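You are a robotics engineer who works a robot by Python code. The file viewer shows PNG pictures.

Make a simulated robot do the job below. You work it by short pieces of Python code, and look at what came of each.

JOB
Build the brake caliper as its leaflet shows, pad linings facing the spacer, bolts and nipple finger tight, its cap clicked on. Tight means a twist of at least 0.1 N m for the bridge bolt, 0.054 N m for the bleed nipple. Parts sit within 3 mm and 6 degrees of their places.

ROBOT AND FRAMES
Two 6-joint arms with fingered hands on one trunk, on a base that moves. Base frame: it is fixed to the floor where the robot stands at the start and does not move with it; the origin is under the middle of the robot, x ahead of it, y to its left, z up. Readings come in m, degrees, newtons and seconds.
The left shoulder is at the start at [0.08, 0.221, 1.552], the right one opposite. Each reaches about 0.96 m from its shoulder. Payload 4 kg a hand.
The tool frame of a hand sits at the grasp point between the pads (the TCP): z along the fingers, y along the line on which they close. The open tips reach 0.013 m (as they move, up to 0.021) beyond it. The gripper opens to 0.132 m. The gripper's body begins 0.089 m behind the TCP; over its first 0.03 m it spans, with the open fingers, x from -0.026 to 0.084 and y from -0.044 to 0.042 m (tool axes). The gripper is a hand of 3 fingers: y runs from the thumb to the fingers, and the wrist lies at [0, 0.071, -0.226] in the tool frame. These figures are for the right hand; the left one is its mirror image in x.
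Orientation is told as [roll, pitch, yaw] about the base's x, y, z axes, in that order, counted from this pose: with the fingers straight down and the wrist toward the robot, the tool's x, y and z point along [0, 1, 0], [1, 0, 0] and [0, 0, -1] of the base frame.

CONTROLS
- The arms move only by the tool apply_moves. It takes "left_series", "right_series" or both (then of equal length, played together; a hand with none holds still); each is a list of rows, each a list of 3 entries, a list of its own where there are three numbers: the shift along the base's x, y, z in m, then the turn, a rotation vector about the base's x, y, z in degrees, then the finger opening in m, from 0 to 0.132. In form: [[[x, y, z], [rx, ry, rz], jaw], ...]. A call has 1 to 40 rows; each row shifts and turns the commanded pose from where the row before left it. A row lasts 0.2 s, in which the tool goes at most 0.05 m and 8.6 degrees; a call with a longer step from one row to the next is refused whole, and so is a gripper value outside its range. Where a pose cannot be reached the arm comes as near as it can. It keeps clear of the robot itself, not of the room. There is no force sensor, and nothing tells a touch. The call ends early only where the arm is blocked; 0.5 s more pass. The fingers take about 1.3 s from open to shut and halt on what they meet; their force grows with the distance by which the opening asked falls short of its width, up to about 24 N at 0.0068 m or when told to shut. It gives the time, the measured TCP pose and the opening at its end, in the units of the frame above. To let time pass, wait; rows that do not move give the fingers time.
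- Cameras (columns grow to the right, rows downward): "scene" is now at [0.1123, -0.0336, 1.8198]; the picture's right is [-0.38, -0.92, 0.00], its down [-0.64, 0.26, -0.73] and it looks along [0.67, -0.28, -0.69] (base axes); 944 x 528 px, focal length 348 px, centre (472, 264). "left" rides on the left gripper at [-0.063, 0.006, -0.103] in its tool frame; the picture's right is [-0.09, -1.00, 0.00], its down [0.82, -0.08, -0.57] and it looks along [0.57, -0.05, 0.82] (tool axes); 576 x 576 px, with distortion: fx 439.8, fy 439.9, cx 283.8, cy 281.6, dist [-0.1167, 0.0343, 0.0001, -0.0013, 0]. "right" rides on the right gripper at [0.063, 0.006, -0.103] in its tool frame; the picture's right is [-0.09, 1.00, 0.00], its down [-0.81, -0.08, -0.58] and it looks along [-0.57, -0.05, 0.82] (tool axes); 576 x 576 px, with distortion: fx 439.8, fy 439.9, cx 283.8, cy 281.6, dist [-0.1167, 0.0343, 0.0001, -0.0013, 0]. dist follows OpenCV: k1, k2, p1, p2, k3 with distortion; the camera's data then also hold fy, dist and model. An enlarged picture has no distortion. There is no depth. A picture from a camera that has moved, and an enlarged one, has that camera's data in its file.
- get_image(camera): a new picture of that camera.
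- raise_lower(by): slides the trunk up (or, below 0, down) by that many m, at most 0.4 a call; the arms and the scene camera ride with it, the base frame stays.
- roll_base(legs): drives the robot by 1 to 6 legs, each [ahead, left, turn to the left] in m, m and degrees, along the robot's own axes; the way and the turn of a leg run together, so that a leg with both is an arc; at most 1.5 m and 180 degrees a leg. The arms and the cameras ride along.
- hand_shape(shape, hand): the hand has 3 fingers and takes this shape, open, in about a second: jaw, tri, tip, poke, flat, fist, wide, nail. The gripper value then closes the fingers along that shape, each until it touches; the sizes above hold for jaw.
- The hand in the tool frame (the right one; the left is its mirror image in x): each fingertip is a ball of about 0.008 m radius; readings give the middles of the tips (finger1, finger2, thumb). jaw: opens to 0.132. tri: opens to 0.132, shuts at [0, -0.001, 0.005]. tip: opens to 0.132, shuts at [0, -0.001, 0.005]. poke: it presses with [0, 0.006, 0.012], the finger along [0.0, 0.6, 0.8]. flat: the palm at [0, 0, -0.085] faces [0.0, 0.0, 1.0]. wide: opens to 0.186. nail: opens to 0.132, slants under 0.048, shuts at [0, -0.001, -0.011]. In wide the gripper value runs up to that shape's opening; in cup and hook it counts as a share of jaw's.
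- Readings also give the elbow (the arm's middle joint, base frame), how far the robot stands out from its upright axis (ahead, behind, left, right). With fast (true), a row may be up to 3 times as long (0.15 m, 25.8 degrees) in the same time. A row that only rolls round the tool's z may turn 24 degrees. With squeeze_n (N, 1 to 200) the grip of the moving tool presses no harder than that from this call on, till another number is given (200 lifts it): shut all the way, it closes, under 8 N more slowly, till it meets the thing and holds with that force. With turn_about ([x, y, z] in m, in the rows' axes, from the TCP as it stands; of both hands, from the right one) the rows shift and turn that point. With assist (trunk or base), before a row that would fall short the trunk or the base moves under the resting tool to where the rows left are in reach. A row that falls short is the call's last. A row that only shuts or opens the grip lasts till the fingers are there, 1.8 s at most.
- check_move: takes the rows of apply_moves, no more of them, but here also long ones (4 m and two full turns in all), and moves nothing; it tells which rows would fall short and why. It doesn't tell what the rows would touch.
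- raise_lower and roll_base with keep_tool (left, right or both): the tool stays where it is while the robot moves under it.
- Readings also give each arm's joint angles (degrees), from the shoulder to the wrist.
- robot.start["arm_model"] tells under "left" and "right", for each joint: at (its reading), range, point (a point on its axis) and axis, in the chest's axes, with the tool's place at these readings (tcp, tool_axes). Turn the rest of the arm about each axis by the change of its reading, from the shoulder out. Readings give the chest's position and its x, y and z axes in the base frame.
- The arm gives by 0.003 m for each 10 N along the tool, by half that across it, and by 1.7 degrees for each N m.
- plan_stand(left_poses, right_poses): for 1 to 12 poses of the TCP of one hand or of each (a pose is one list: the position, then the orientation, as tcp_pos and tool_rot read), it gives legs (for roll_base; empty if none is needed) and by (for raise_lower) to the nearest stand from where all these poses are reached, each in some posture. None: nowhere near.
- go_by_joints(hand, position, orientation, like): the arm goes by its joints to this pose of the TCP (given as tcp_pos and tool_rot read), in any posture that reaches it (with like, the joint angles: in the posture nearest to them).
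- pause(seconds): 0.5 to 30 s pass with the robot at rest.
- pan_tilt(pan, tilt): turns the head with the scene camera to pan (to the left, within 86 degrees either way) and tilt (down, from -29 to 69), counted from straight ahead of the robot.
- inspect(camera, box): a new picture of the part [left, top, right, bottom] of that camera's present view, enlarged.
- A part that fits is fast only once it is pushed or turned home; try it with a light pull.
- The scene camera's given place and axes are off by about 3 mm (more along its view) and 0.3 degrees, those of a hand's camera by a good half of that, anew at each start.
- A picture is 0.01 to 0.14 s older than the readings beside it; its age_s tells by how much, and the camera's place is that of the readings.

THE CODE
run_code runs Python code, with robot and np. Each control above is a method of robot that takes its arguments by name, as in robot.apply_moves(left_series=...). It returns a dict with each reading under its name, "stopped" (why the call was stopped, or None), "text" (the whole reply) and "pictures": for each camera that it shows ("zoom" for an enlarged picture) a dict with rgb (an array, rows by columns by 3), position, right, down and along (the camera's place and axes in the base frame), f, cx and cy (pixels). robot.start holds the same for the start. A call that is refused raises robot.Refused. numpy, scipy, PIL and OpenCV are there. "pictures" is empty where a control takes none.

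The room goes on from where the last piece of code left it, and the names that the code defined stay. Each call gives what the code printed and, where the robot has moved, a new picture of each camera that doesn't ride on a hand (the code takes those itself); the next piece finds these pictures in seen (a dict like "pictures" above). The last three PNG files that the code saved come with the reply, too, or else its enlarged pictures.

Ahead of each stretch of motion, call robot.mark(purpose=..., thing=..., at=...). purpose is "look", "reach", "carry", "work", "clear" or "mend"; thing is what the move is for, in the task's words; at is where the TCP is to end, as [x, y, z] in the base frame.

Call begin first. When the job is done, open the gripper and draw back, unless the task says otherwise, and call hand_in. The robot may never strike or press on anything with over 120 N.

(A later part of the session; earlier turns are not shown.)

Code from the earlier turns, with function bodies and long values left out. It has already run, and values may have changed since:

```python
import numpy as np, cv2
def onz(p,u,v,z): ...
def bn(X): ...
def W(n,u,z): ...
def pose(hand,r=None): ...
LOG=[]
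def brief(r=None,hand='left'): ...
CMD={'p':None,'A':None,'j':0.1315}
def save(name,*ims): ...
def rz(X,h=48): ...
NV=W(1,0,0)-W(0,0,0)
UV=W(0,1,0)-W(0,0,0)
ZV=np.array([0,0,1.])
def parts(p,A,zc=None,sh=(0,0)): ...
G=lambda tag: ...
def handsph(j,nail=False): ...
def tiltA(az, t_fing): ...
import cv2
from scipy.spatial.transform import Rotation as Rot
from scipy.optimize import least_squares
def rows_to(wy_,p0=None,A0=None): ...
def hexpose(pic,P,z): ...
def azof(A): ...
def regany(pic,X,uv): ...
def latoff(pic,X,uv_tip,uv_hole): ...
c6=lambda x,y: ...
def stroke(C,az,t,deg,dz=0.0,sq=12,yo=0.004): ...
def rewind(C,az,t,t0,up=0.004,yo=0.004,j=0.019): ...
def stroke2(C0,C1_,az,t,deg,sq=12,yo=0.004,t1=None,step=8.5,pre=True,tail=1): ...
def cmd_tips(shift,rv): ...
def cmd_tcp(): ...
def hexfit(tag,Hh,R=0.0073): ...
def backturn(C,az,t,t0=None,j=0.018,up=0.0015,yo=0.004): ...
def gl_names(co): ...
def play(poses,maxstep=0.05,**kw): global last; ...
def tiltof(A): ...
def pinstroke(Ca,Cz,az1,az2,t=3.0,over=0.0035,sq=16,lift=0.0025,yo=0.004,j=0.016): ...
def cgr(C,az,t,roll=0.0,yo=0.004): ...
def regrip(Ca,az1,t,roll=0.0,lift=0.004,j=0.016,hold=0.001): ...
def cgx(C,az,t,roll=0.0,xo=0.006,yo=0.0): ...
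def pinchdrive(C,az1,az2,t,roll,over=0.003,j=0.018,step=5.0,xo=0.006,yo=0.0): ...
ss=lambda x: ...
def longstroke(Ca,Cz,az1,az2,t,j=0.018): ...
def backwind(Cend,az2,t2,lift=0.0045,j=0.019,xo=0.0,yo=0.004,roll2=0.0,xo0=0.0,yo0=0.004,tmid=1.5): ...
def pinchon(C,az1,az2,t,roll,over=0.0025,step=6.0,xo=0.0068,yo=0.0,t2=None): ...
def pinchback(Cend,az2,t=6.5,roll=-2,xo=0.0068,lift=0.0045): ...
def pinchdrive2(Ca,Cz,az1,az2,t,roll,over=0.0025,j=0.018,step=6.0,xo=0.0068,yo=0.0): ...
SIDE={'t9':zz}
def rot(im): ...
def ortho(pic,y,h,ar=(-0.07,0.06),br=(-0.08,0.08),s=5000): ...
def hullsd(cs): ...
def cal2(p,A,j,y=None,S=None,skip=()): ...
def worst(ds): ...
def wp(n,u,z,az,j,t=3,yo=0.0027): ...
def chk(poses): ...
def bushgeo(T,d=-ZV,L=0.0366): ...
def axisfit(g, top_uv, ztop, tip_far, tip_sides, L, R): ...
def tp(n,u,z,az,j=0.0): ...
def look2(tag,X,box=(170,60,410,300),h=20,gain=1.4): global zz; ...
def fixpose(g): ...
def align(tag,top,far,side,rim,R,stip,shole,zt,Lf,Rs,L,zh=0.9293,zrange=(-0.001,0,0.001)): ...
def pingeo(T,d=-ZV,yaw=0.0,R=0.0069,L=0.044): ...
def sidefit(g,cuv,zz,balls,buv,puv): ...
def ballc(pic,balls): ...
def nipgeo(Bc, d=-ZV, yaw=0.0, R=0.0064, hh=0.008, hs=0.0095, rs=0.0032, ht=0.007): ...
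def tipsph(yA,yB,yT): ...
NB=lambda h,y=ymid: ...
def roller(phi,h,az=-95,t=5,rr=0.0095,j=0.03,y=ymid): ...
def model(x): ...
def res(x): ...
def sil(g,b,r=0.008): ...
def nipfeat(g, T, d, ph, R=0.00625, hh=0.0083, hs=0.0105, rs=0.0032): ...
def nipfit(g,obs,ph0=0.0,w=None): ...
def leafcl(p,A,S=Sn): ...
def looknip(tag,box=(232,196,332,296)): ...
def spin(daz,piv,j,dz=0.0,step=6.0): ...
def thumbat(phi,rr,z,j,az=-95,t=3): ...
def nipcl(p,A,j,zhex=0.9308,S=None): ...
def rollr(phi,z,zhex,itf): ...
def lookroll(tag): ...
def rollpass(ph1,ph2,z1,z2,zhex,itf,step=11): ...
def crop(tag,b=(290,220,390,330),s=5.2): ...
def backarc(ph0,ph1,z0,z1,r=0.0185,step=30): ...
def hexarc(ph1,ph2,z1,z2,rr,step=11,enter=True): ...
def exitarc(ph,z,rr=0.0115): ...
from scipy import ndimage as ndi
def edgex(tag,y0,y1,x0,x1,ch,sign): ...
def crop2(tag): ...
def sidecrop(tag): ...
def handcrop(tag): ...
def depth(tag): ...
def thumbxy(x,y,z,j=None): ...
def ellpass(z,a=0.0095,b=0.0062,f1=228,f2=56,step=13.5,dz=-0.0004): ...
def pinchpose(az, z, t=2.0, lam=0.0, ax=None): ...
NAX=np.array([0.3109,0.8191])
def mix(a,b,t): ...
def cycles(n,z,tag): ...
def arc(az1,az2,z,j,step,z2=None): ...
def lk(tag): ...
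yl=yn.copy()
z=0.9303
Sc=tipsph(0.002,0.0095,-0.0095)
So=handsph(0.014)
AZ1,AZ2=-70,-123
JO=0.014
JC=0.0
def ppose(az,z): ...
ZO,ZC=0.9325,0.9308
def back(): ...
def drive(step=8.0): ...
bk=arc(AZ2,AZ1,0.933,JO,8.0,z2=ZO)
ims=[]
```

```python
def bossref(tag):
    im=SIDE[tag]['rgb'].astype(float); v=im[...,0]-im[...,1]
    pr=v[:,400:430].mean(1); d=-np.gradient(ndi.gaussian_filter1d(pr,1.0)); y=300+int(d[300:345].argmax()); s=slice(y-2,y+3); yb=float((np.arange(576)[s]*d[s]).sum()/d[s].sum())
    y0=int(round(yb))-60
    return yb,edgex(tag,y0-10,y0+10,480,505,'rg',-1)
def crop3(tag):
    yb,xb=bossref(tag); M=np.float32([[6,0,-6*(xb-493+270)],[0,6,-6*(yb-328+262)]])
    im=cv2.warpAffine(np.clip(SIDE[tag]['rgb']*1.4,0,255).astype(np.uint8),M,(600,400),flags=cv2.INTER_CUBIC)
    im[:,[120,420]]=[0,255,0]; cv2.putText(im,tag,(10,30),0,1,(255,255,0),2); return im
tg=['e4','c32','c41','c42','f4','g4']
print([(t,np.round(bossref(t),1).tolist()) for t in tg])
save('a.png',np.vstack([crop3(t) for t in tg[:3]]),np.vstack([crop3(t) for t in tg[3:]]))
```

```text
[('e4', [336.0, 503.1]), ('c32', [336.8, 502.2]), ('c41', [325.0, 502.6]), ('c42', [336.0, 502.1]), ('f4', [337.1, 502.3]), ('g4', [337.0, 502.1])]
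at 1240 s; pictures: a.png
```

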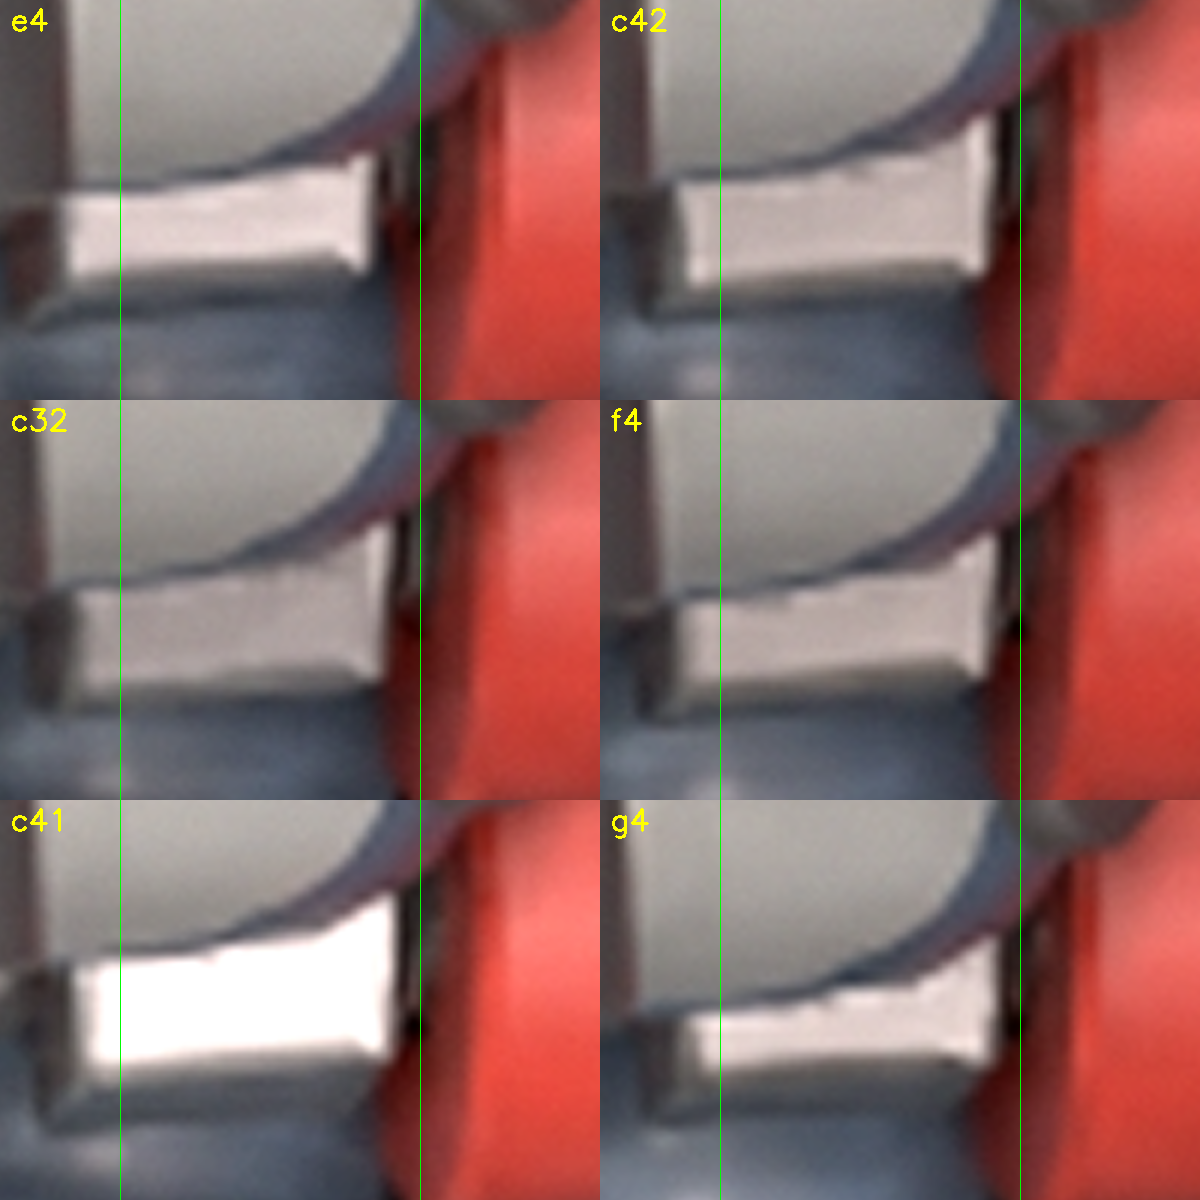

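```python
def cycles(n,tag,prev):
    tg=[prev]; ims=[]
    for k in range(n):
        ok=play(back()+drive()); ims.append(np.vstack([sidecrop(tag+str(k)),handcrop(tag+str(k))])); tg.append(tag+str(k))
        if not ok: break
    save('a.png',*ims); save('b.png',np.vstack([crop3(t)[80:] for t in tg]))
cycles(3,'c5','g4')
```

```text
t 1244.7 stopped None | tcp [0.3017 0.8257 0.935 ] rot [-0.5, -6.2, -163.0] open 0.0037 tips [[-0.0122, -0.003, -0.0006], [0.0122, 0.0091, 0.0053], [0.0001, -0.0086, 0.0017]] q [106.7, 37.8, 0.0, 34.9, -10.0, -39.9, -163.7] chest z 1.5791 {}
   err mm [-2.4  3.4  1.7]
t 1249.8 stopped None | tcp [0.3053 0.8227 0.9353] rot [0.0, -5.9, -163.1] open 0.0039 tips [[-0.0122, -0.003, -0.0006], [0.012, 0.0104, 0.0046], [0.0001, -0.0086, 0.0017]] q [106.7, 37.5, 0.0, 35.5, -9.4, -39.7, -163.8] chest z 1.5789 {}
   err mm [1.2 0.4 2. ]
t 1255.4 stopped None | tcp [0.3087 0.8205 0.934 ] rot [1.9, -6.1, -162.1] open 0.005 tips [[-0.0124, -0.0035, 0.001], [0.0119, 0.0072, 0.0047], [-0.0004, -0.0124, 0.0024]] q [107.0, 37.6, 0.0, 35.2, -8.0, -39.3, -163.1] chest z 1.5785 {}
   err mm [ 4.7 -1.8  0.7]
at 1255 s; pictures: scene, a.png, b.png
```

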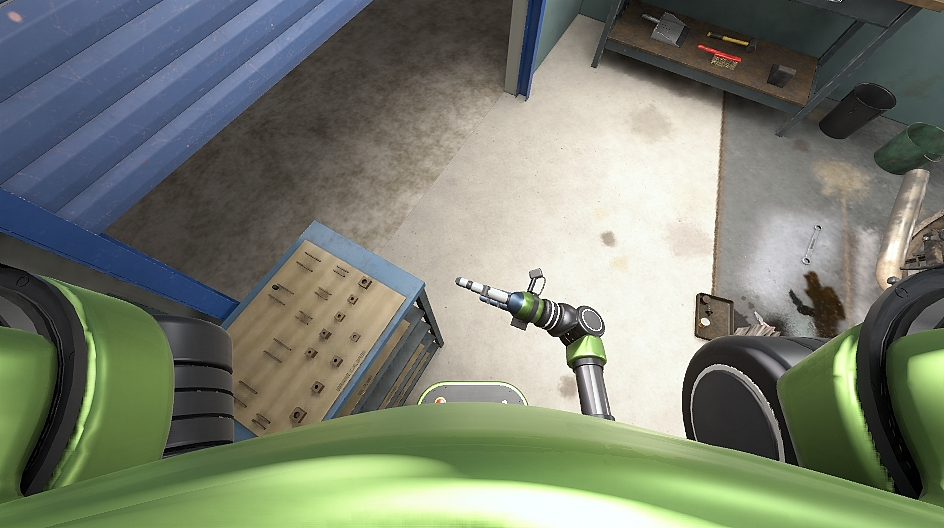

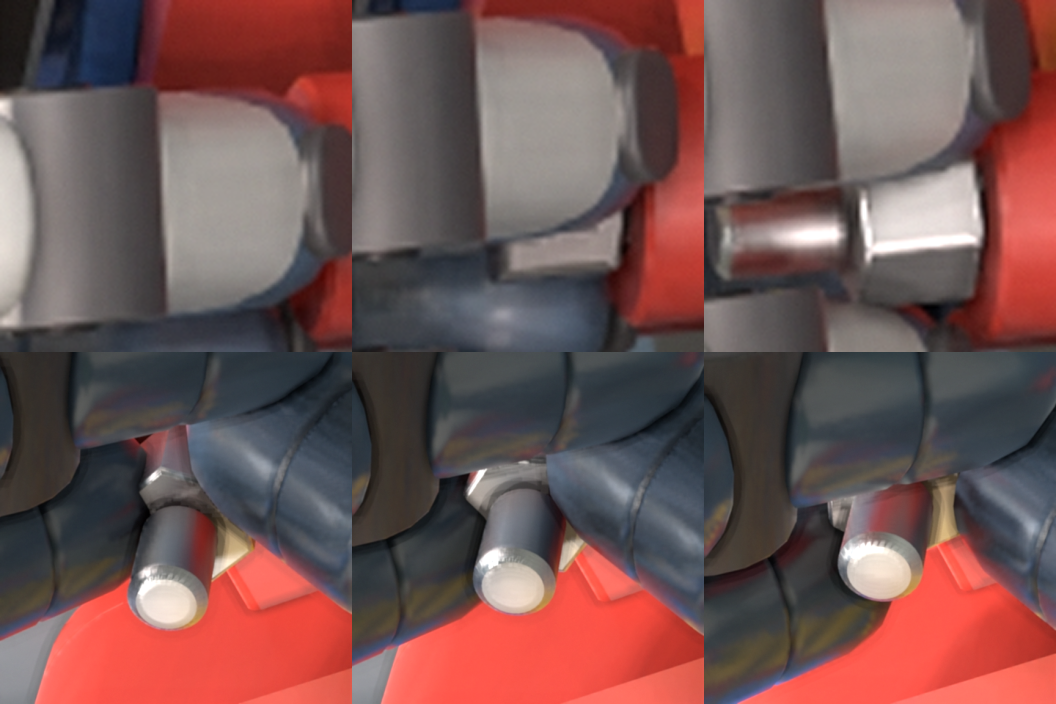

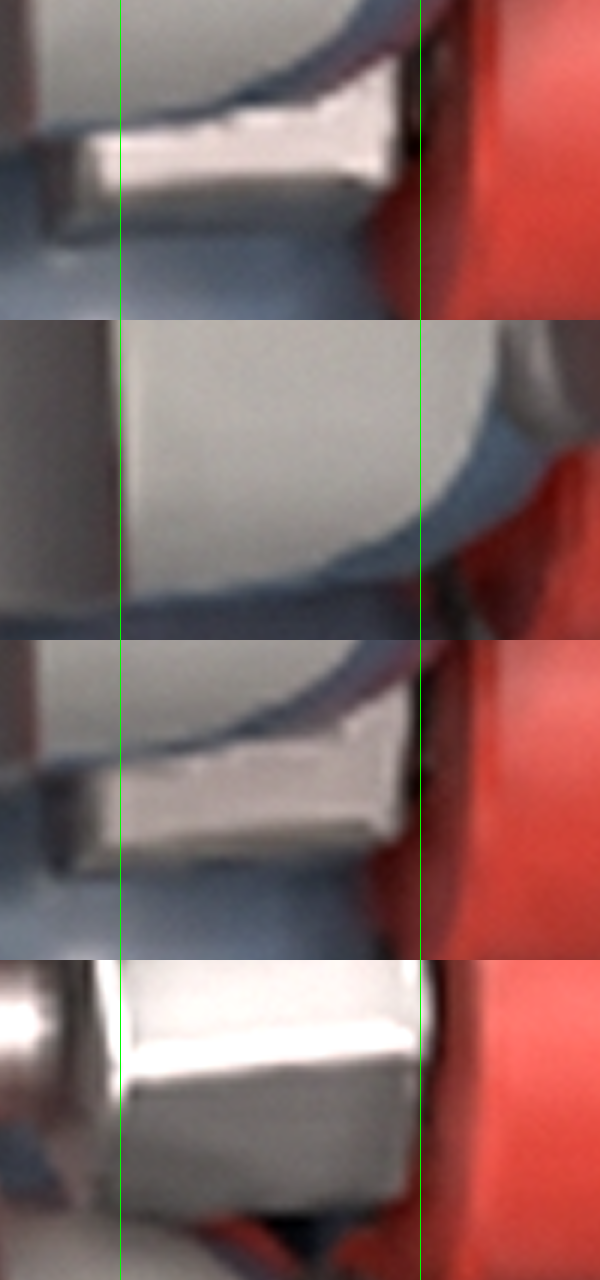

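```python
def back(az1=None):
    az1=AZ1 if az1 is None else az1
    return [(CMD['p']+0.001*ZV,CMD['A'],JO)]+arc(AZ2,az1,0.933,JO,8.0,z2=ZO)+[ppose(az1,ZO)+(JC,)]
def drive(az1=None,step=8.0):
    az1=AZ1 if az1 is None else az1
    return [ppose(az1-3,ZC)+(JC,)]+arc(az1-3,AZ2,ZC,JC,step)
ims=[]
bk=back(-84)
play([(CMD['p'],CMD['A'],JO)]+bk[1:-1]); lk('h1')
play(bk[-1:]+drive(-84),squeeze_n=16); lk('h4')
play(back()+drive()); lk('h5')
save('a.png',*ims); save('b.png',np.vstack([crop3(t)[80:] for t in ('c51','h4','h5')]))
```

```text
t 1257.9 stopped None | tcp [0.3037 0.8181 0.9358] rot [1.8, -2.8, -124.6] open 0.0144 tips [[-0.0123, 0.0148, 0.0049], [0.0112, 0.0145, 0.0055], [0.0, -0.0174, 0.0034]] q [103.3, 37.7, 0.0, 34.8, -35.8, -52.5, -109.5] chest z 1.5793 {}
   err mm [0.1 0.6 1. ]
t 1260.4 stopped None | tcp [0.3007 0.8242 0.9353] rot [-0.4, -6.0, -162.7] open 0.0023 tips [[-0.0118, -0.0004, 0.0011], [0.0121, 0.0087, 0.0051], [0.0001, -0.0097, 0.0023]] q [106.8, 37.7, 0.0, 35.1, -10.1, -39.8, -163.3] chest z 1.5797 {}
   err mm [-3.4  2.   2. ]
t 1265.5 stopped None | tcp [0.301  0.8251 0.9358] rot [-0.7, -6.0, -162.8] open 0.0008 tips [[-0.0118, -0.0004, 0.0011], [0.012, 0.0096, 0.0059], [0.0002, -0.0075, 0.003]] q [106.7, 38.0, 0.0, 34.6, -10.4, -39.7, -163.3] chest z 1.5797 {}
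   err mm [-3.1  2.8  2.5]
at 1266 s; pictures: scene, a.png, b.png
```

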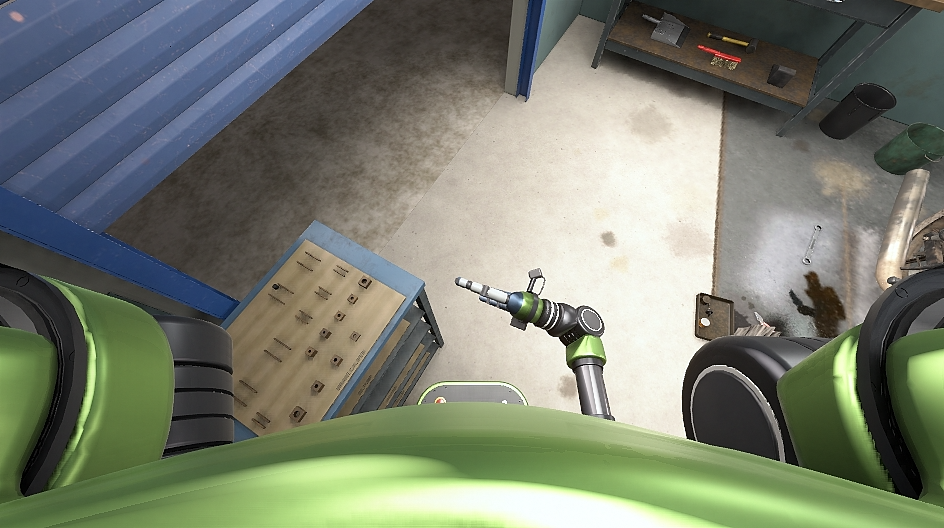

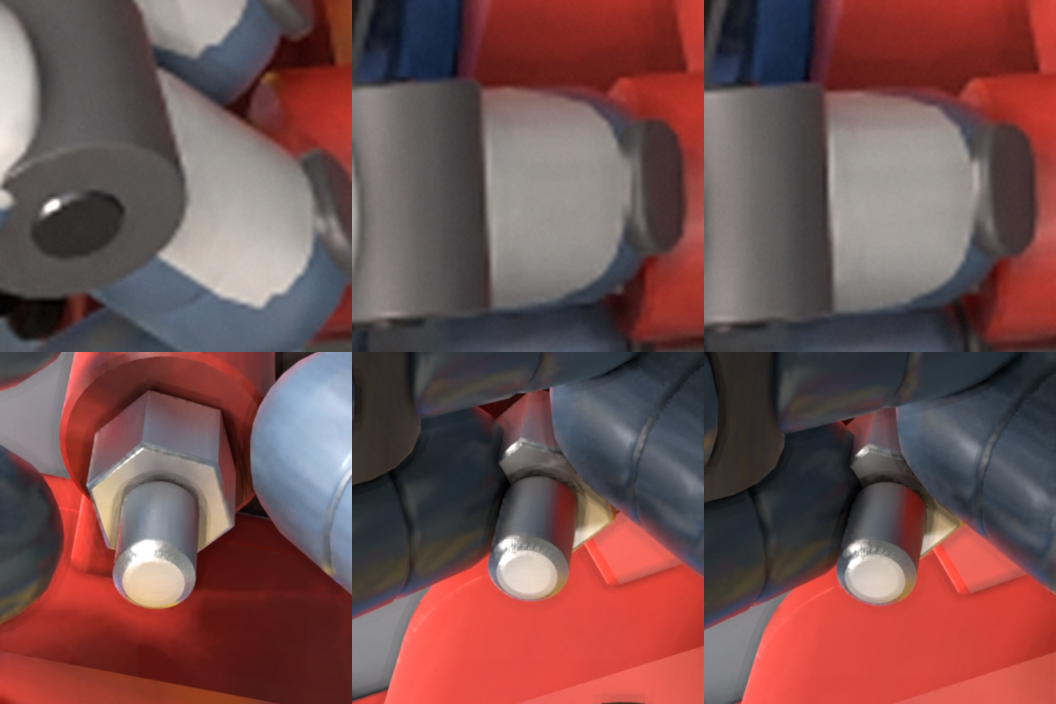

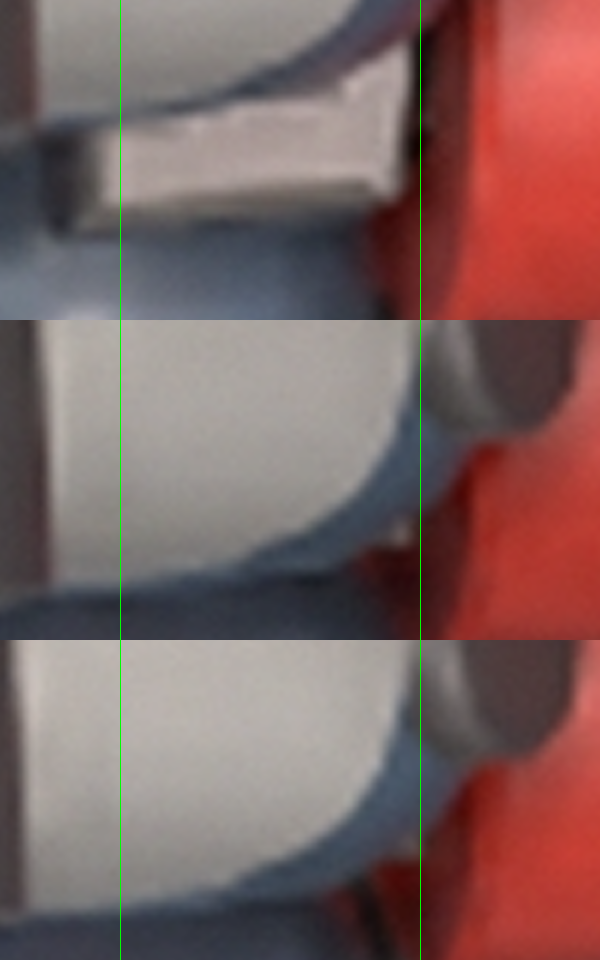

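```python
play([(CMD['p'],CMD['A'],JO)]+arc(AZ2,-100,0.933,JO,8.0,z2=0.9335)+[ppose(-100,0.9335)+(JO,)])
lookroll('i0')
def nipworld(tag,uv,z=0.9455):
    g=fixpose(G(tag+' z')); S_=onz(g,*uv,z); return bn(S_+g['A']@np.array([0.003,0,0]))
print('h1',np.round(nipworld('h1',(156*576/352,(582-352)*576/352)),4),'f1',np.round(nipworld('f1',(162*576/352,(597-352)*576/352),0.9465),4),'f5',np.round(nipworld('f5',((1587-1408)*576/352,(578-352)*576/352),0.9465),4))
z1=rz(W(0.30,0.76,0.90),48); save('b.png',z1['rgb'])
```

```text
t 1267.5 stopped None | tcp [0.3037 0.8207 0.937 ] rot [-0.1, -4.8, -140.3] open 0.0137 tips [[-0.0119, 0.0148, 0.0048], [0.0123, 0.0158, 0.0058], [-0.0003, -0.0161, 0.0038]] q [104.7, 38.0, 0.0, 34.8, -27.7, -46.2, -129.8] chest z 1.5794 {}
   err mm [0.2 1.1 1. ]
h1 [0.3114 0.8181 0.9456] f1 [0.3121 0.8192 0.9465] f5 [0.3101 0.8188 0.9465]
at 1267 s; pictures: scene, a.png, b.png
```

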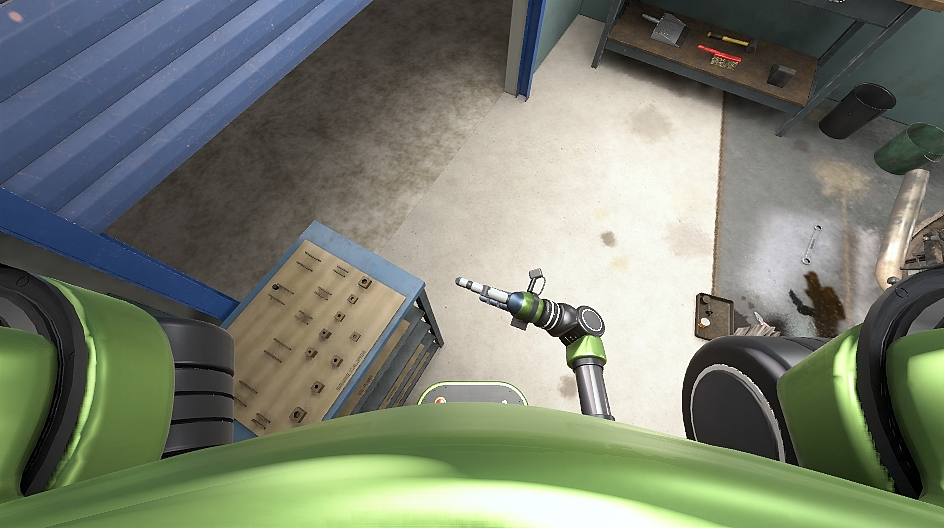

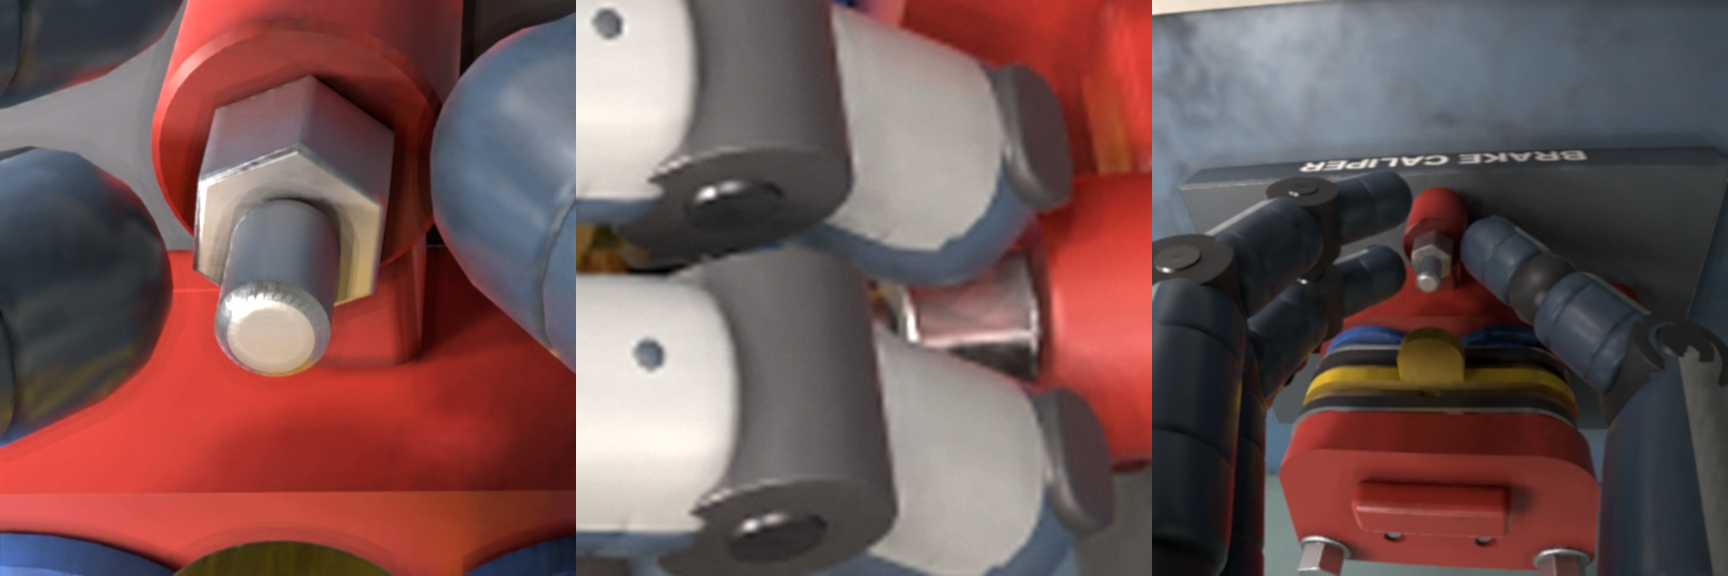

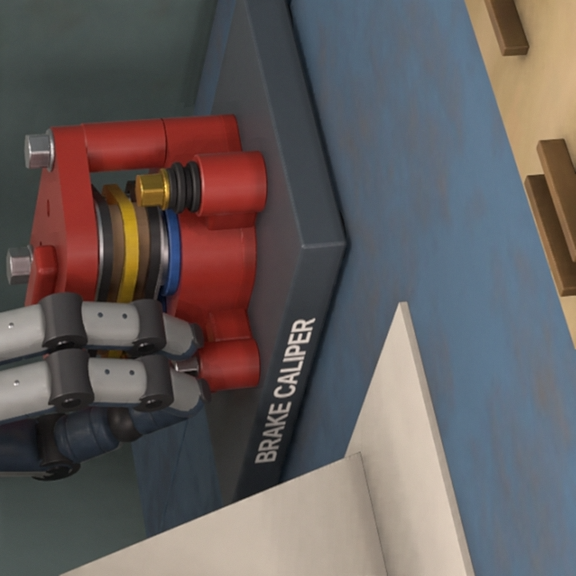

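```python
def phase(tag,P,z=0.9355,s=1.0):
    g=fixpose(G(tag+' z')); c,r,a=hexpose(g,[(x*s,y*s) for x,y in P],z) if len(P)==6 else (None,None,None)
    v=np.array([bn(onz(g,x*s,y*s,z)) for x,y in P]); e=np.diff(v[:,:2],axis=0)
    a=np.degrees(np.angle(np.sum(np.exp(6j*np.arctan2(e[:,1],e[:,0])))))/6
    return round(float((a+30)%60-120),1)   # a flat's normal, between -120 and -60
print('i0',phase('i0',[(195,270),(200,180),(298,146),(385,200),(375,292)]))
k=576/352
print('h1',phase('h1',[(107,540-352),(88,488-352),(143,445-352),(217,465-352),(234,522-352)],s=k))
print('f1',phase('f1',[(98,531-352),(111,474-352),(189,452-352),(243,504-352),(223,565-352)],s=k))
print('f5',phase('f5',[(1528-1408,498-352),(1561-1408,449-352),(1643-1408,450-352),(1676-1408,508-352),(1637-1408,559-352)],s=k))
print('h5',phase('h5',[(850-704,467-352),(873-704,442-352)],s=k),'h4',phase('h4',[(500-352,462-352),(522-352,438-352)],s=k))
def crop4(tag,x0=270):
    yb,xb=bossref(tag); M=np.float32([[6,0,-6*(xb-493+x0)],[0,6,-6*(yb-328+235)]])
    im=cv2.warpAffine(np.clip(SIDE[tag]['rgb']*1.4,0,255).astype(np.uint8),M,(600,500),flags=cv2.INTER_CUBIC)
    im[:,[120,420]]=[0,255,0]; cv2.putText(im,tag,(10,30),0,1,(255,255,0),2); return im
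save('a.png',crop4('i0'),crop4('c52'),crop4('roll4'))
```

```text
i0 -99.2
h1 -64.2
f1 -85.7
f5 -87.6
h5 -94.8 h4 -94.3
at 1267 s; pictures: a.png
```

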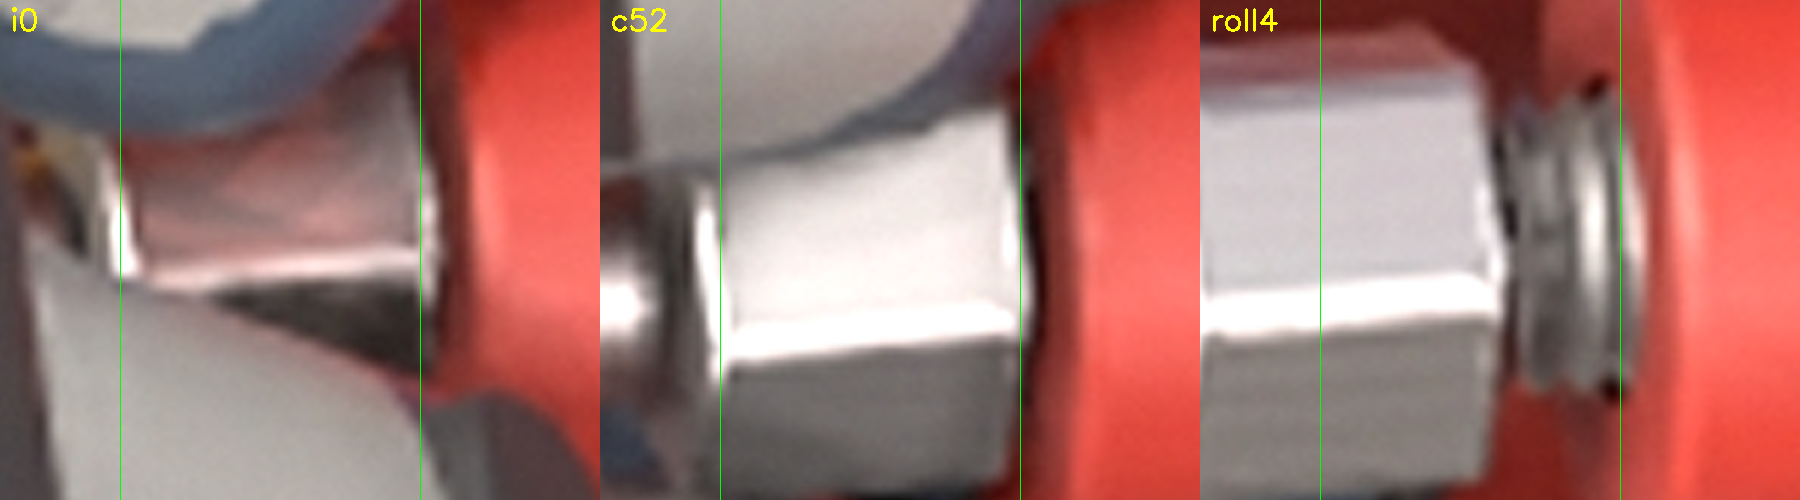

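```python
def toolaxis(tag,P,s=1.0,R=0.00625):
    # hex top corners in order; depth from the hex's known size is weak, so list a few heights
    g=fixpose(G(tag+' z')); out=[]
    for z in (0.9345,0.9360):
        v=np.array([bn(onz(g,x*s,y*s,z)) for x,y in P])[:,:2]
        r=least_squares(lambda c:np.hypot(*(v-c[:2]).T)-c[2],[*v.mean(0),R]); X=W(r.x[0],r.x[1],z)
        out.append((z,round(r.x[2]*1000,2),np.round(g['A'].T@(X-g['tcp'])*1000,1).tolist(),np.round(CMD['A'].T@(X-g['tcp'])*1000,1).tolist()))
    return out
print(*toolaxis('i0',[(195,270),(200,180),(298,146),(385,200),(375,292)]),sep='\n')
print(*toolaxis('h1',[(107,540-352),(88,488-352),(143,445-352),(217,465-352),(234,522-352)],s=k),sep='\n')
print(*toolaxis('f1',[(98,531-352),(111,474-352),(189,452-352),(243,504-352),(223,565-352)],s=k),sep='\n')
print(*toolaxis('f5',[(1528-1408,498-352),(1561-1408,449-352),(1643-1408,450-352),(1676-1408,508-352),(1637-1408,559-352)],s=k),sep='\n')
```

```text
(0.9345, np.float64(6.29), [6.8, 0.6, 1.9], [6.8, 0.6, 1.9])
(0.936, np.float64(6.2), [5.9, 0.6, 0.4], [5.9, 0.6, 0.4])
(0.9345, np.float64(6.18), [7.2, -0.8, 1.7], [6.8, -2.8, 1.3])
(0.936, np.float64(6.09), [6.2, -0.7, 0.2], [5.8, -2.4, -0.2])
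(0.9345, np.float64(6.32), [8.0, -1.0, -1.4], [7.0, -3.9, -1.7])
(0.936, np.float64(6.22), [7.0, -0.9, -2.9], [6.0, -3.4, -3.2])
(0.9345, np.float64(6.13), [7.6, -1.0, -1.4], [7.5, 2.0, -1.1])
(0.936, np.float64(6.04), [6.6, -0.9, -2.9], [6.6, 1.7, -2.7])
at 1267 s; pictures: none, as the robot has not moved
```

```python
def chuckpose(az,z,t=3.0,lam=0.0):
    A=tiltA(az,t); e=np.cos(np.radians(az))*NV+np.sin(np.radians(az))*UV
    A2=Rot.from_rotvec(e*np.radians(lam)).as_matrix()@A
    if lam and ((-A2[:,2]+A[:,2])@NV>0)==(lam>0): A2=Rot.from_rotvec(-e*np.radians(lam)).as_matrix()@A
    return W(NAX[0],NAX[1],z)-A2@np.array([0.0,0.0022,0.0025]),A2
Sk=tipsph(0.0075,0.0075,-0.0095); Sko=handsph(0.010)
for az in (-76,-82,-88,-94,-100,-106,-112,-116,-120,-124):
    out=[]
    for t,lam in ((3,0),(3,3),(5,3),(5,6),(7,3)):
        p,A=chuckpose(az,0.932,t,lam); o=parts(p,A)
        cs=[cal2(p,A,0,yl,S=S,skip=('boss',)) for S in (Sk,Sko)]
        out.append('(%d,%d) %4.1f %s %4.1f %s/%2.0f/%3.0f'%(t,lam,min(cs[0].values())*1000,min(cs[0],key=cs[0].get)[:3],min(cs[1].values())*1000,min(cs[1],key=cs[1].get)[:3],min(o['fore'],o['wr'],leafcl(p,A)[0])*1000,o['D']*1000) if o else 'x')
    print(az,' | '.join(out))
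```

```text
-76 x | (3,3) -2.7 hou -3.8 hou/29/714 | (5,3) -3.1 tab -3.6 hou/32/716 | (5,6) -3.2 tab -3.2 hou/19/708 | (7,3) -3.7 tab -3.4 hou/36/718
-82 (3,0) -2.5 hou -3.2 hou/38/718 | (3,3) -2.4 hou -3.0 hou/23/710 | (5,3) -2.3 hou -2.8 hou/26/713 | (5,6) -2.1 hou -2.5 hou/15/706 | (7,3) -2.3 tab -2.6 hou/30/716
-88 (3,0) -2.1 hou -2.2 hou/30/715 | (3,3) -1.9 hou -2.0 hou/18/707 | (5,3) -1.9 hou -1.9 hou/22/711 | (5,6) -1.6 hou -1.6 hou/12/704 | (7,3) -1.8 hou -1.7 hou/26/714
-94 (3,0) -1.4 hou -1.1 hou/24/711 | (3,3) -1.3 hou -0.9 hou/14/705 | (5,3) -1.3 hou -0.8 hou/18/708 | (5,6) -1.0 hou -0.5 hou/ 9/702 | (7,3) -1.2 hou -0.7 hou/23/712
-100 (3,0) -0.7 hou  0.2 hou/19/708 | (3,3) -0.6 hou  0.3 hou/11/702 | (5,3) -0.5 hou  0.4 hou/15/707 | (5,6) -0.3 hou  0.7 hou/ 7/702 | (7,3) -0.5 hou  0.5 hou/20/711
-106 (3,0)  0.2 hou  1.6 hou/15/705 | (3,3)  0.3 hou  1.7 hou/ 8/701 | (5,3)  0.3 hou  1.8 hou/13/705 | (5,6)  0.5 hou  2.0 hou/ 6/701 | (7,3)  0.4 hou  1.9 hou/18/710
-112 (3,0)  1.2 hou  3.0 hou/12/703 | (3,3)  1.2 hou  3.1 hou/ 6/700 | (5,3)  1.3 hou  3.2 hou/11/705 | (5,6)  1.5 hou  3.4 hou/ 4/701 | (7,3)  1.3 hou  2.9 hou/16/710
-116 (3,0)  0.3 bri  0.5 bri/10/702 | (3,3)  1.9 hou  2.2 bri/ 4/699 | (5,3)  2.0 hou  2.1 hou/10/704 | (5,6)  2.2 hou  2.2 hou/ 4/702 | (7,3)  2.0 hou  1.6 hou/15/710
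-120 (3,0) -2.8 bri -2.7 bri/ 8/701 | (3,3) -1.1 bri -1.0 bri/ 3/699 | (5,3) -1.0 bri -0.8 bri/ 9/704 | (5,6)  0.5 bri  0.7 bri/ 3/703 | (7,3) -0.7 bri -0.4 bri/15/710
-124 (3,0) -6.2 bri -5.9 bri/ 7/700 | (3,3) -4.2 bri -4.2 bri/ 2/699 | (5,3) -4.1 bri -4.0 bri/ 8/704 | (5,6) -2.5 bri -2.5 bri/ 3/703 | (7,3) -3.9 bri -3.5 bri/14/710
at 1267 s; pictures: none, as the robot has not moved
```

```python
def chuckarc(az1,az2,z,j,step=6.0):
    m=int(np.ceil(abs(az1-az2)/step))+1; w=np.ones(m); w[0]=w[-1]=0.5; out=[]
    for u_ in np.cumsum(w)/w.sum():
        az=az1+(az2-az1)*u_; out.append(chuckpose(az,z,5.0+max(0,(-100-az))/18,3.0+max(0,(-100-az))/18)+(j,))
    return out
ims=[]
p1,A1=chuckpose(-99,0.9325,5,3)
play([mix((CMD['p'],CMD['A']),(p1,A1),0.5)+(JO,),(p1,A1,JO),(p1,A1,0.0)],squeeze_n=24); lk('j2')
play(chuckarc(-99,-118,0.9312,0.0)); lk('j4')
save('a.png',*ims)
```

```text
t 1269.6 stopped None | tcp [0.3107 0.8217 0.9357] rot [3.1, -5.4, -139.9] open 0.003 tips [[-0.0124, 0.0104, 0.0057], [0.0123, 0.0051, 0.004], [0.0001, -0.0098, 0.0027]] q [105.4, 38.2, 0.0, 34.2, -24.8, -44.3, -129.8] chest z 1.5797 {}
   err mm [-0.4  0.2  0.9]
t 1271.3 stopped None | tcp [0.312  0.8274 0.9368] rot [3.6, -5.5, -156.3] open 0.0 tips [[-0.0119, -0.0047, -0.001], [0.0118, -0.0086, -0.0025], [-0.0002, 0.0023, -0.003]] q [106.9, 38.2, 0.0, 34.4, -11.6, -39.2, -154.4] chest z 1.5785 {}
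   err mm [0.1 6.1 3.3]
at 1271 s; pictures: scene, a.png
```

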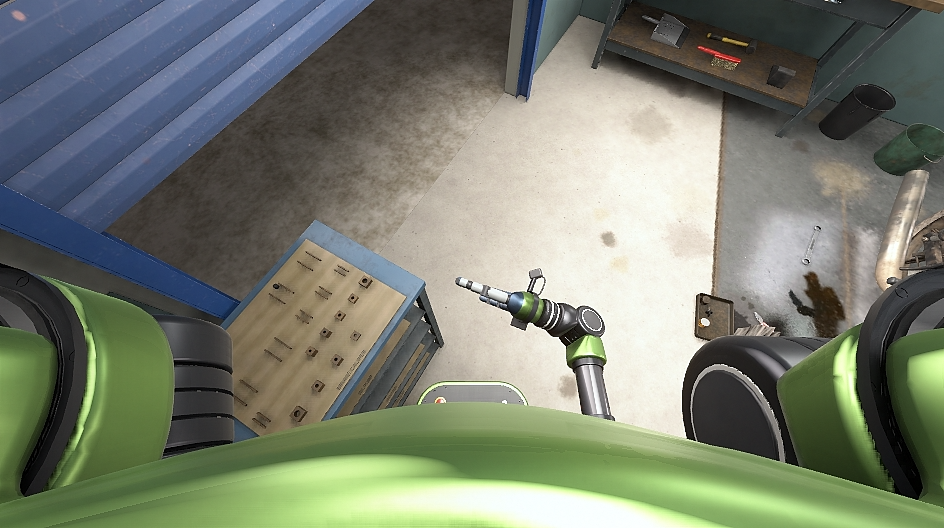

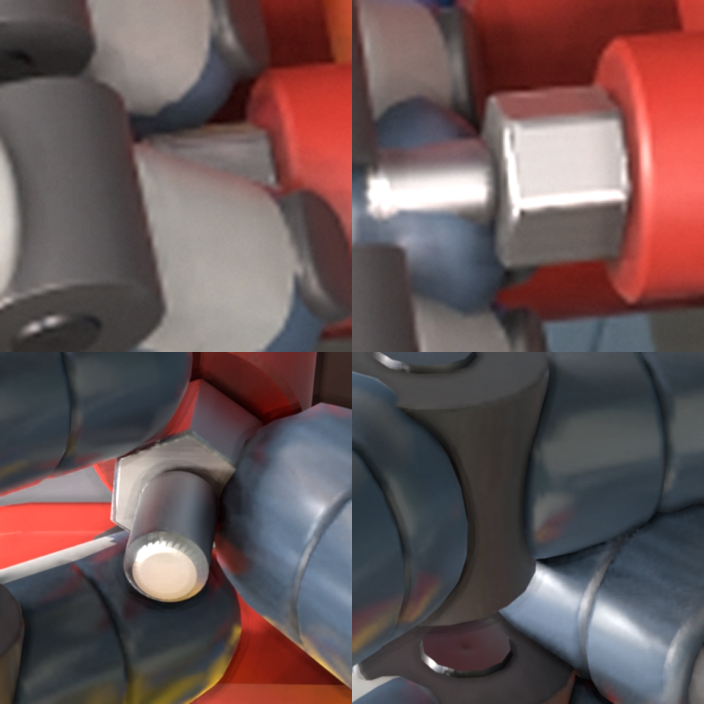

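```python
robot.mark(purpose='mend',thing='bleed nipple',at=[float(x) for x in ppose(-105,0.937)[0]])
p0,A0=CMD['p'].copy(),CMD['A']
p1,A1=ppose(-108,0.9375)
play([(p0+0.004*ZV+0.002*UV,A0,0.006),(p0+0.006*ZV+0.001*UV,A0,JO),(p0+0.006*ZV+0.001*UV,A0,0.0175),mix((p0+0.006*ZV,A0),(p1,A1),0.6)+(0.0175,),(p1,A1,0.0175)])
lookroll('k0')
```

```text
t 1273.2 stopped None | tcp [0.305  0.819  0.9421] rot [-0.1, -4.8, -146.1] open 0.0172 tips [[-0.0121, 0.0164, 0.0059], [0.0128, 0.0167, 0.0051], [0.0004, -0.018, 0.0038]] q [105.0, 36.4, 0.0, 38.5, -23.5, -45.7, -138.4] chest z 1.5788 {}
   err mm [ 1.4 -1.5  2.1]
at 1273 s; pictures: scene, a.png
```

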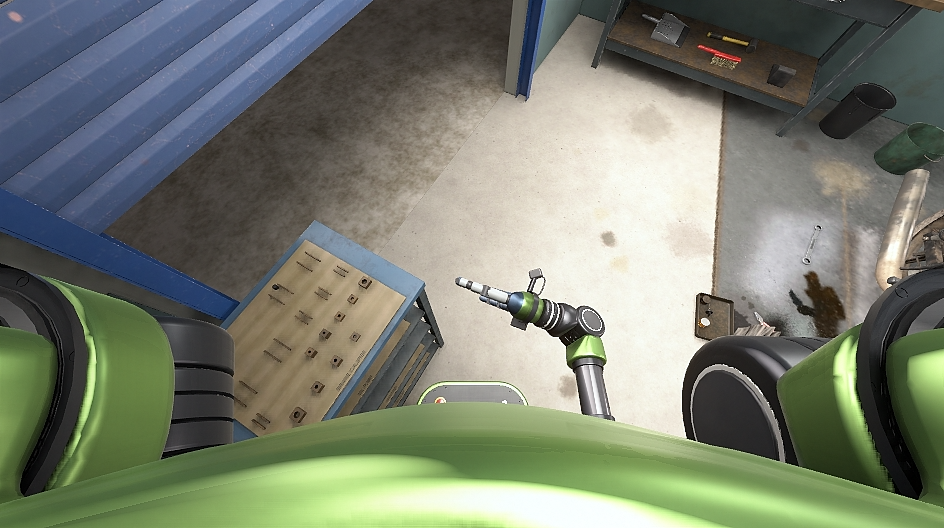

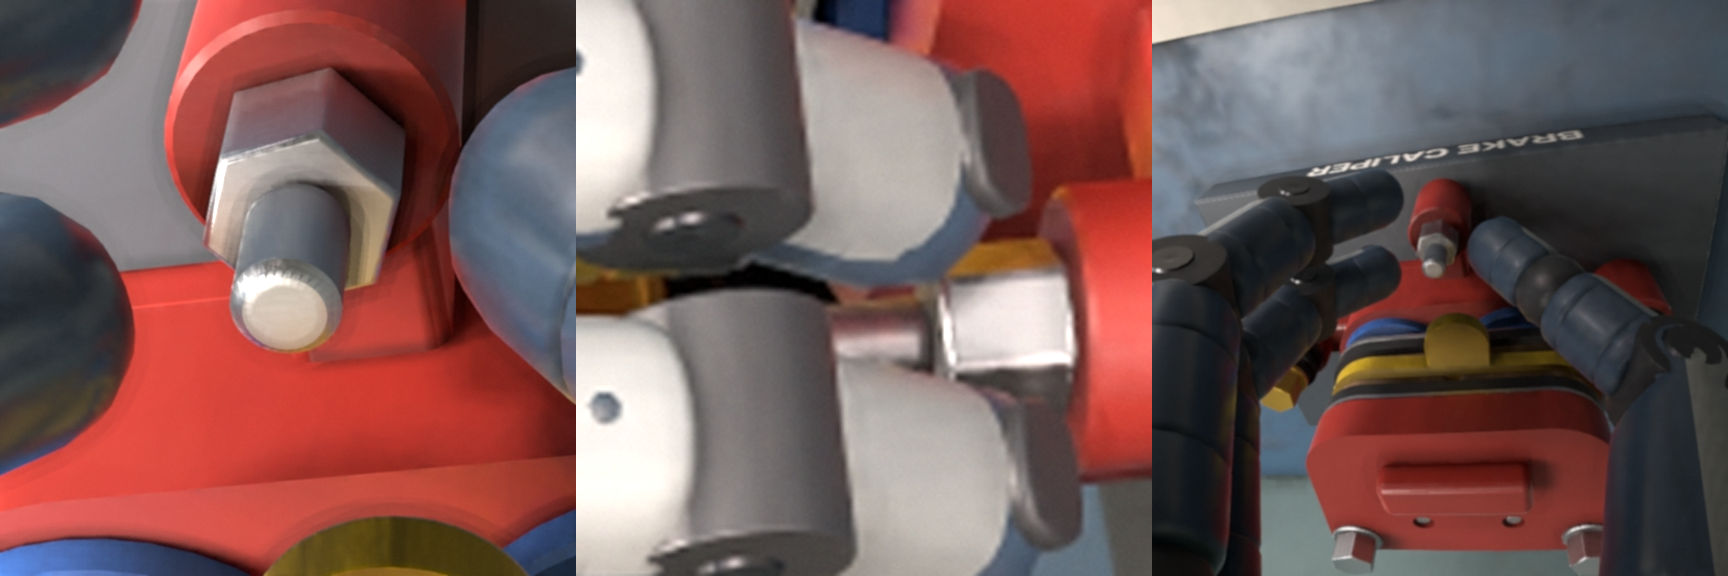

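```python
last=robot.pause(seconds=0.5); brief(); print(np.round((bn(pose('left')[0])-bn(CMD['p']))*1000,1),azof(CMD['A']))
P=[(205,245),(219,158),(318,132),(397,193),(376,285)]
print('k0',phase('k0',P)); print(*toolaxis('k0',P),sep='\n')
save('a.png',crop4('i0'),crop4('j4'),crop4('k0'))
```

```text
t 1273.7 stopped None | tcp [0.3048 0.8191 0.9422] rot [-0.1, -4.8, -146.1] open 0.0172 tips [[-0.0121, 0.0164, 0.0059], [0.0128, 0.0167, 0.0051], [0.0004, -0.018, 0.0038]] q [105.0, 36.4, 0.0, 38.6, -23.5, -45.7, -138.4] chest z 1.5788 {}
[ 1.2 -1.4  2.2] -108.0
k0 -110.1
(0.9345, np.float64(6.29), [5.4, -0.8, 6.6], [5.4, -1.1, 6.5])
(0.936, np.float64(6.2), [4.5, -0.8, 5.1], [4.5, -1.0, 5.0])
at 1274 s; pictures: scene, a.png
```

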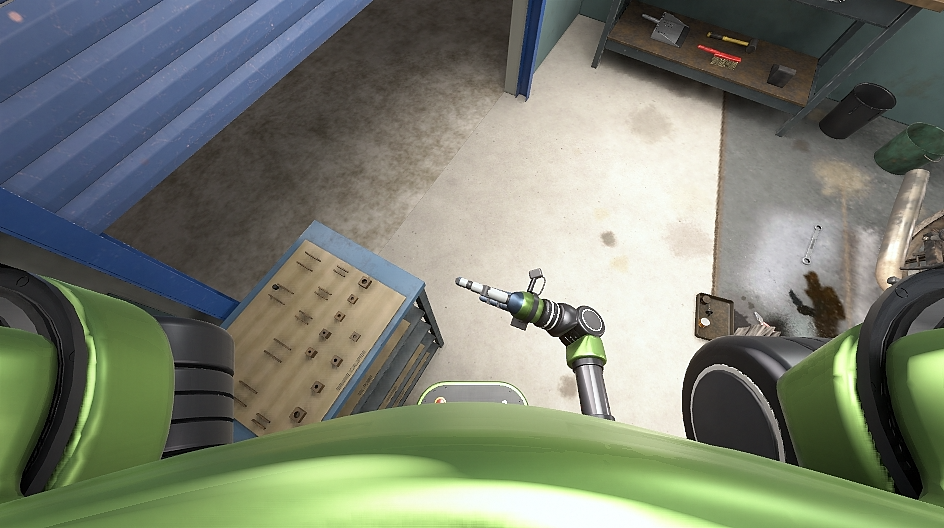

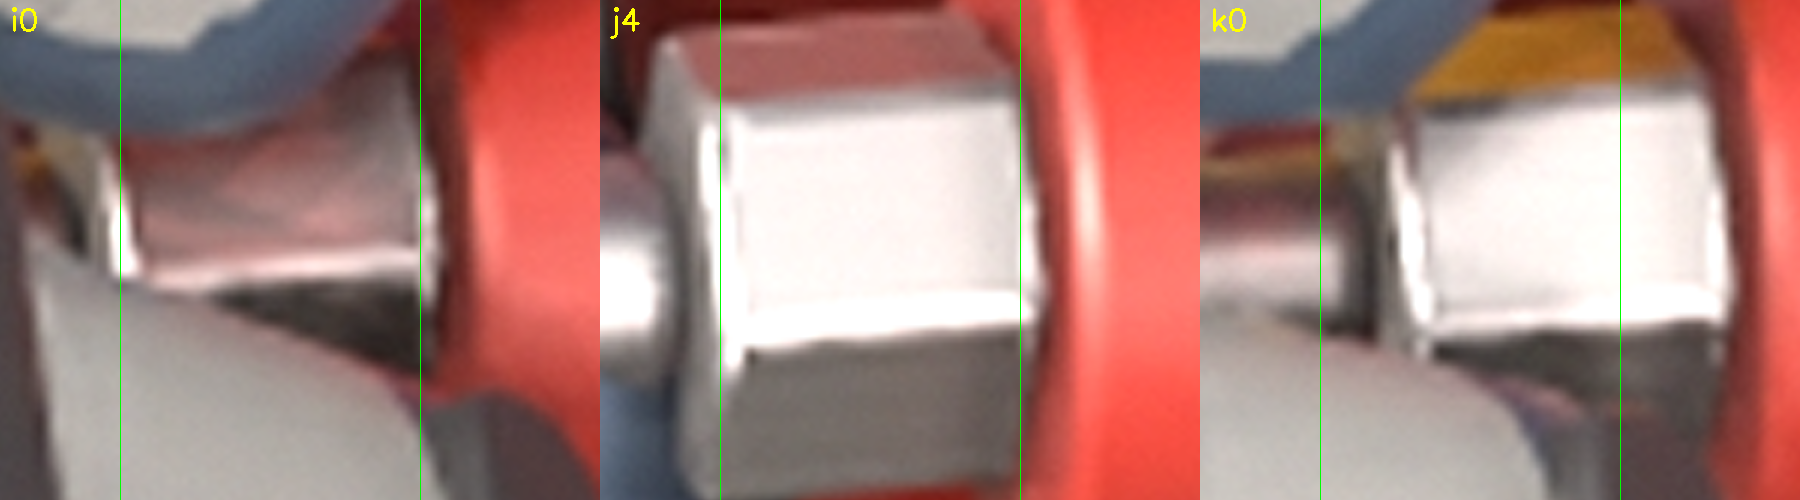

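```python
r_=cmd_tcp(); print(np.round(bn(r_[0][0]),4),np.round(bn(CMD['p']),4))
tb=np.array([bn(x) for x in r_[1]]); e=tb[1]-tb[0]; print('cmd az',np.degrees(np.arctan2(e[1],e[0]))-90,'z diff',e[2],'thumb',tb[2]-tb[:2].mean(0))
seen_=set()
for l in LOG[:260]:
    if 'tips' in l:
        key=tuple(np.round(l['tips'][:,[0,2]].ravel()*250).astype(int))
        if key not in seen_:
            seen_.add(key); print(l['tag'],np.round(l['tips']*1000,1).tolist())
```

```text
[0.3047 0.8196 0.9415] [0.3036 0.8205 0.94  ]
cmd az -102.94752724790851 z diff 0.0006666666666665932 thumb [ 0.0091  0.0332 -0.0013]
seal2 hover [[-12.2, 32.8, -4.5], [11.7, 33.4, -5.0], [-0.5, -34.6, -6.1]]
seal2 low [[-12.2, 28.9, -10.9], [12.5, 28.9, -10.4], [0.5, -29.9, -11.8]]
pist1 hover [[-12.4, 70.8, 6.4], [12.3, 70.8, 5.8], [-0.5, -74.4, 4.3]]
full [[-11.9, 28.0, 5.9], [12.0, 27.7, 4.4], [-0.2, -27.1, 4.0]]
z [[-11.6, 13.4, 4.4], [12.0, 10.0, 1.9], [0.1, -8.1, 0.1]]
z [[-11.9, 25.2, -11.0], [12.1, 25.9, -9.9], [0.6, -27.2, -12.1]]
boot1 low [[-11.6, 30.4, -9.7], [11.5, 30.4, -9.9], [0.1, -31.0, -12.5]]
full [[-11.3, 2.5, 3.6], [12.0, 3.1, 2.7], [-0.5, 4.0, -1.6]]
full [[-12.3, 3.0, 3.2], [11.8, 2.9, 3.4], [-0.8, 3.3, -3.0]]
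pin1hov [[-11.4, 8.4, 4.1], [11.6, 10.3, 6.4], [0.6, -10.1, 3.8]]
droph [[-12.4, 33.1, -8.1], [11.9, 32.0, -7.9], [0.0, -33.0, -9.7]]
c2 [[-11.5, 6.3, -9.3], [11.4, 3.4, -12.1], [0.7, -8.3, -12.5]]
pad1h [[-11.5, 37.0, -5.0], [11.2, 36.7, -4.7], [-0.7, -38.2, -5.7]]
at 1274 s; pictures: scene
```

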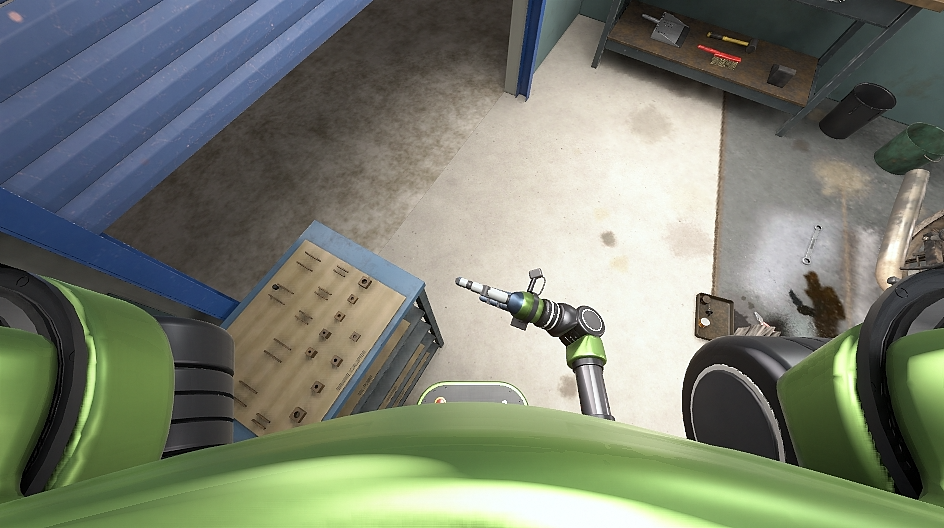

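```python
CMD['p']=np.array(r_[0][0]); CMD['A']=pose('left')[1]
robot.mark(purpose='work',thing='bleed nipple',at=[float(x) for x in pinchpose(-120,0.930,5.5)[0]])
OFF=np.array([-0.0002,-0.0008])
def ppose(az,z): return pinchpose(az,z,5.5,max(0,(az+95))*0.2,ax=NAX+OFF)
play(arc(-105.6,-84,0.939,0.016,7.5,z2=0.9352)+[ppose(-84,0.9352)+(0.012,)])
lookroll('m0')
```

```text
t 1275.6 stopped None | tcp [0.3038 0.8176 0.9382] rot [1.8, -4.5, -124.6] open 0.0136 tips [[-0.0128, 0.0134, 0.0049], [0.0123, 0.0137, 0.0051], [0.0, -0.0147, 0.0041]] q [103.8, 38.6, 0.0, 33.7, -33.8, -52.7, -110.7] chest z 1.5788 {}
   err mm [-0.6  0.1  0.7]
at 1276 s; pictures: scene, a.png
```

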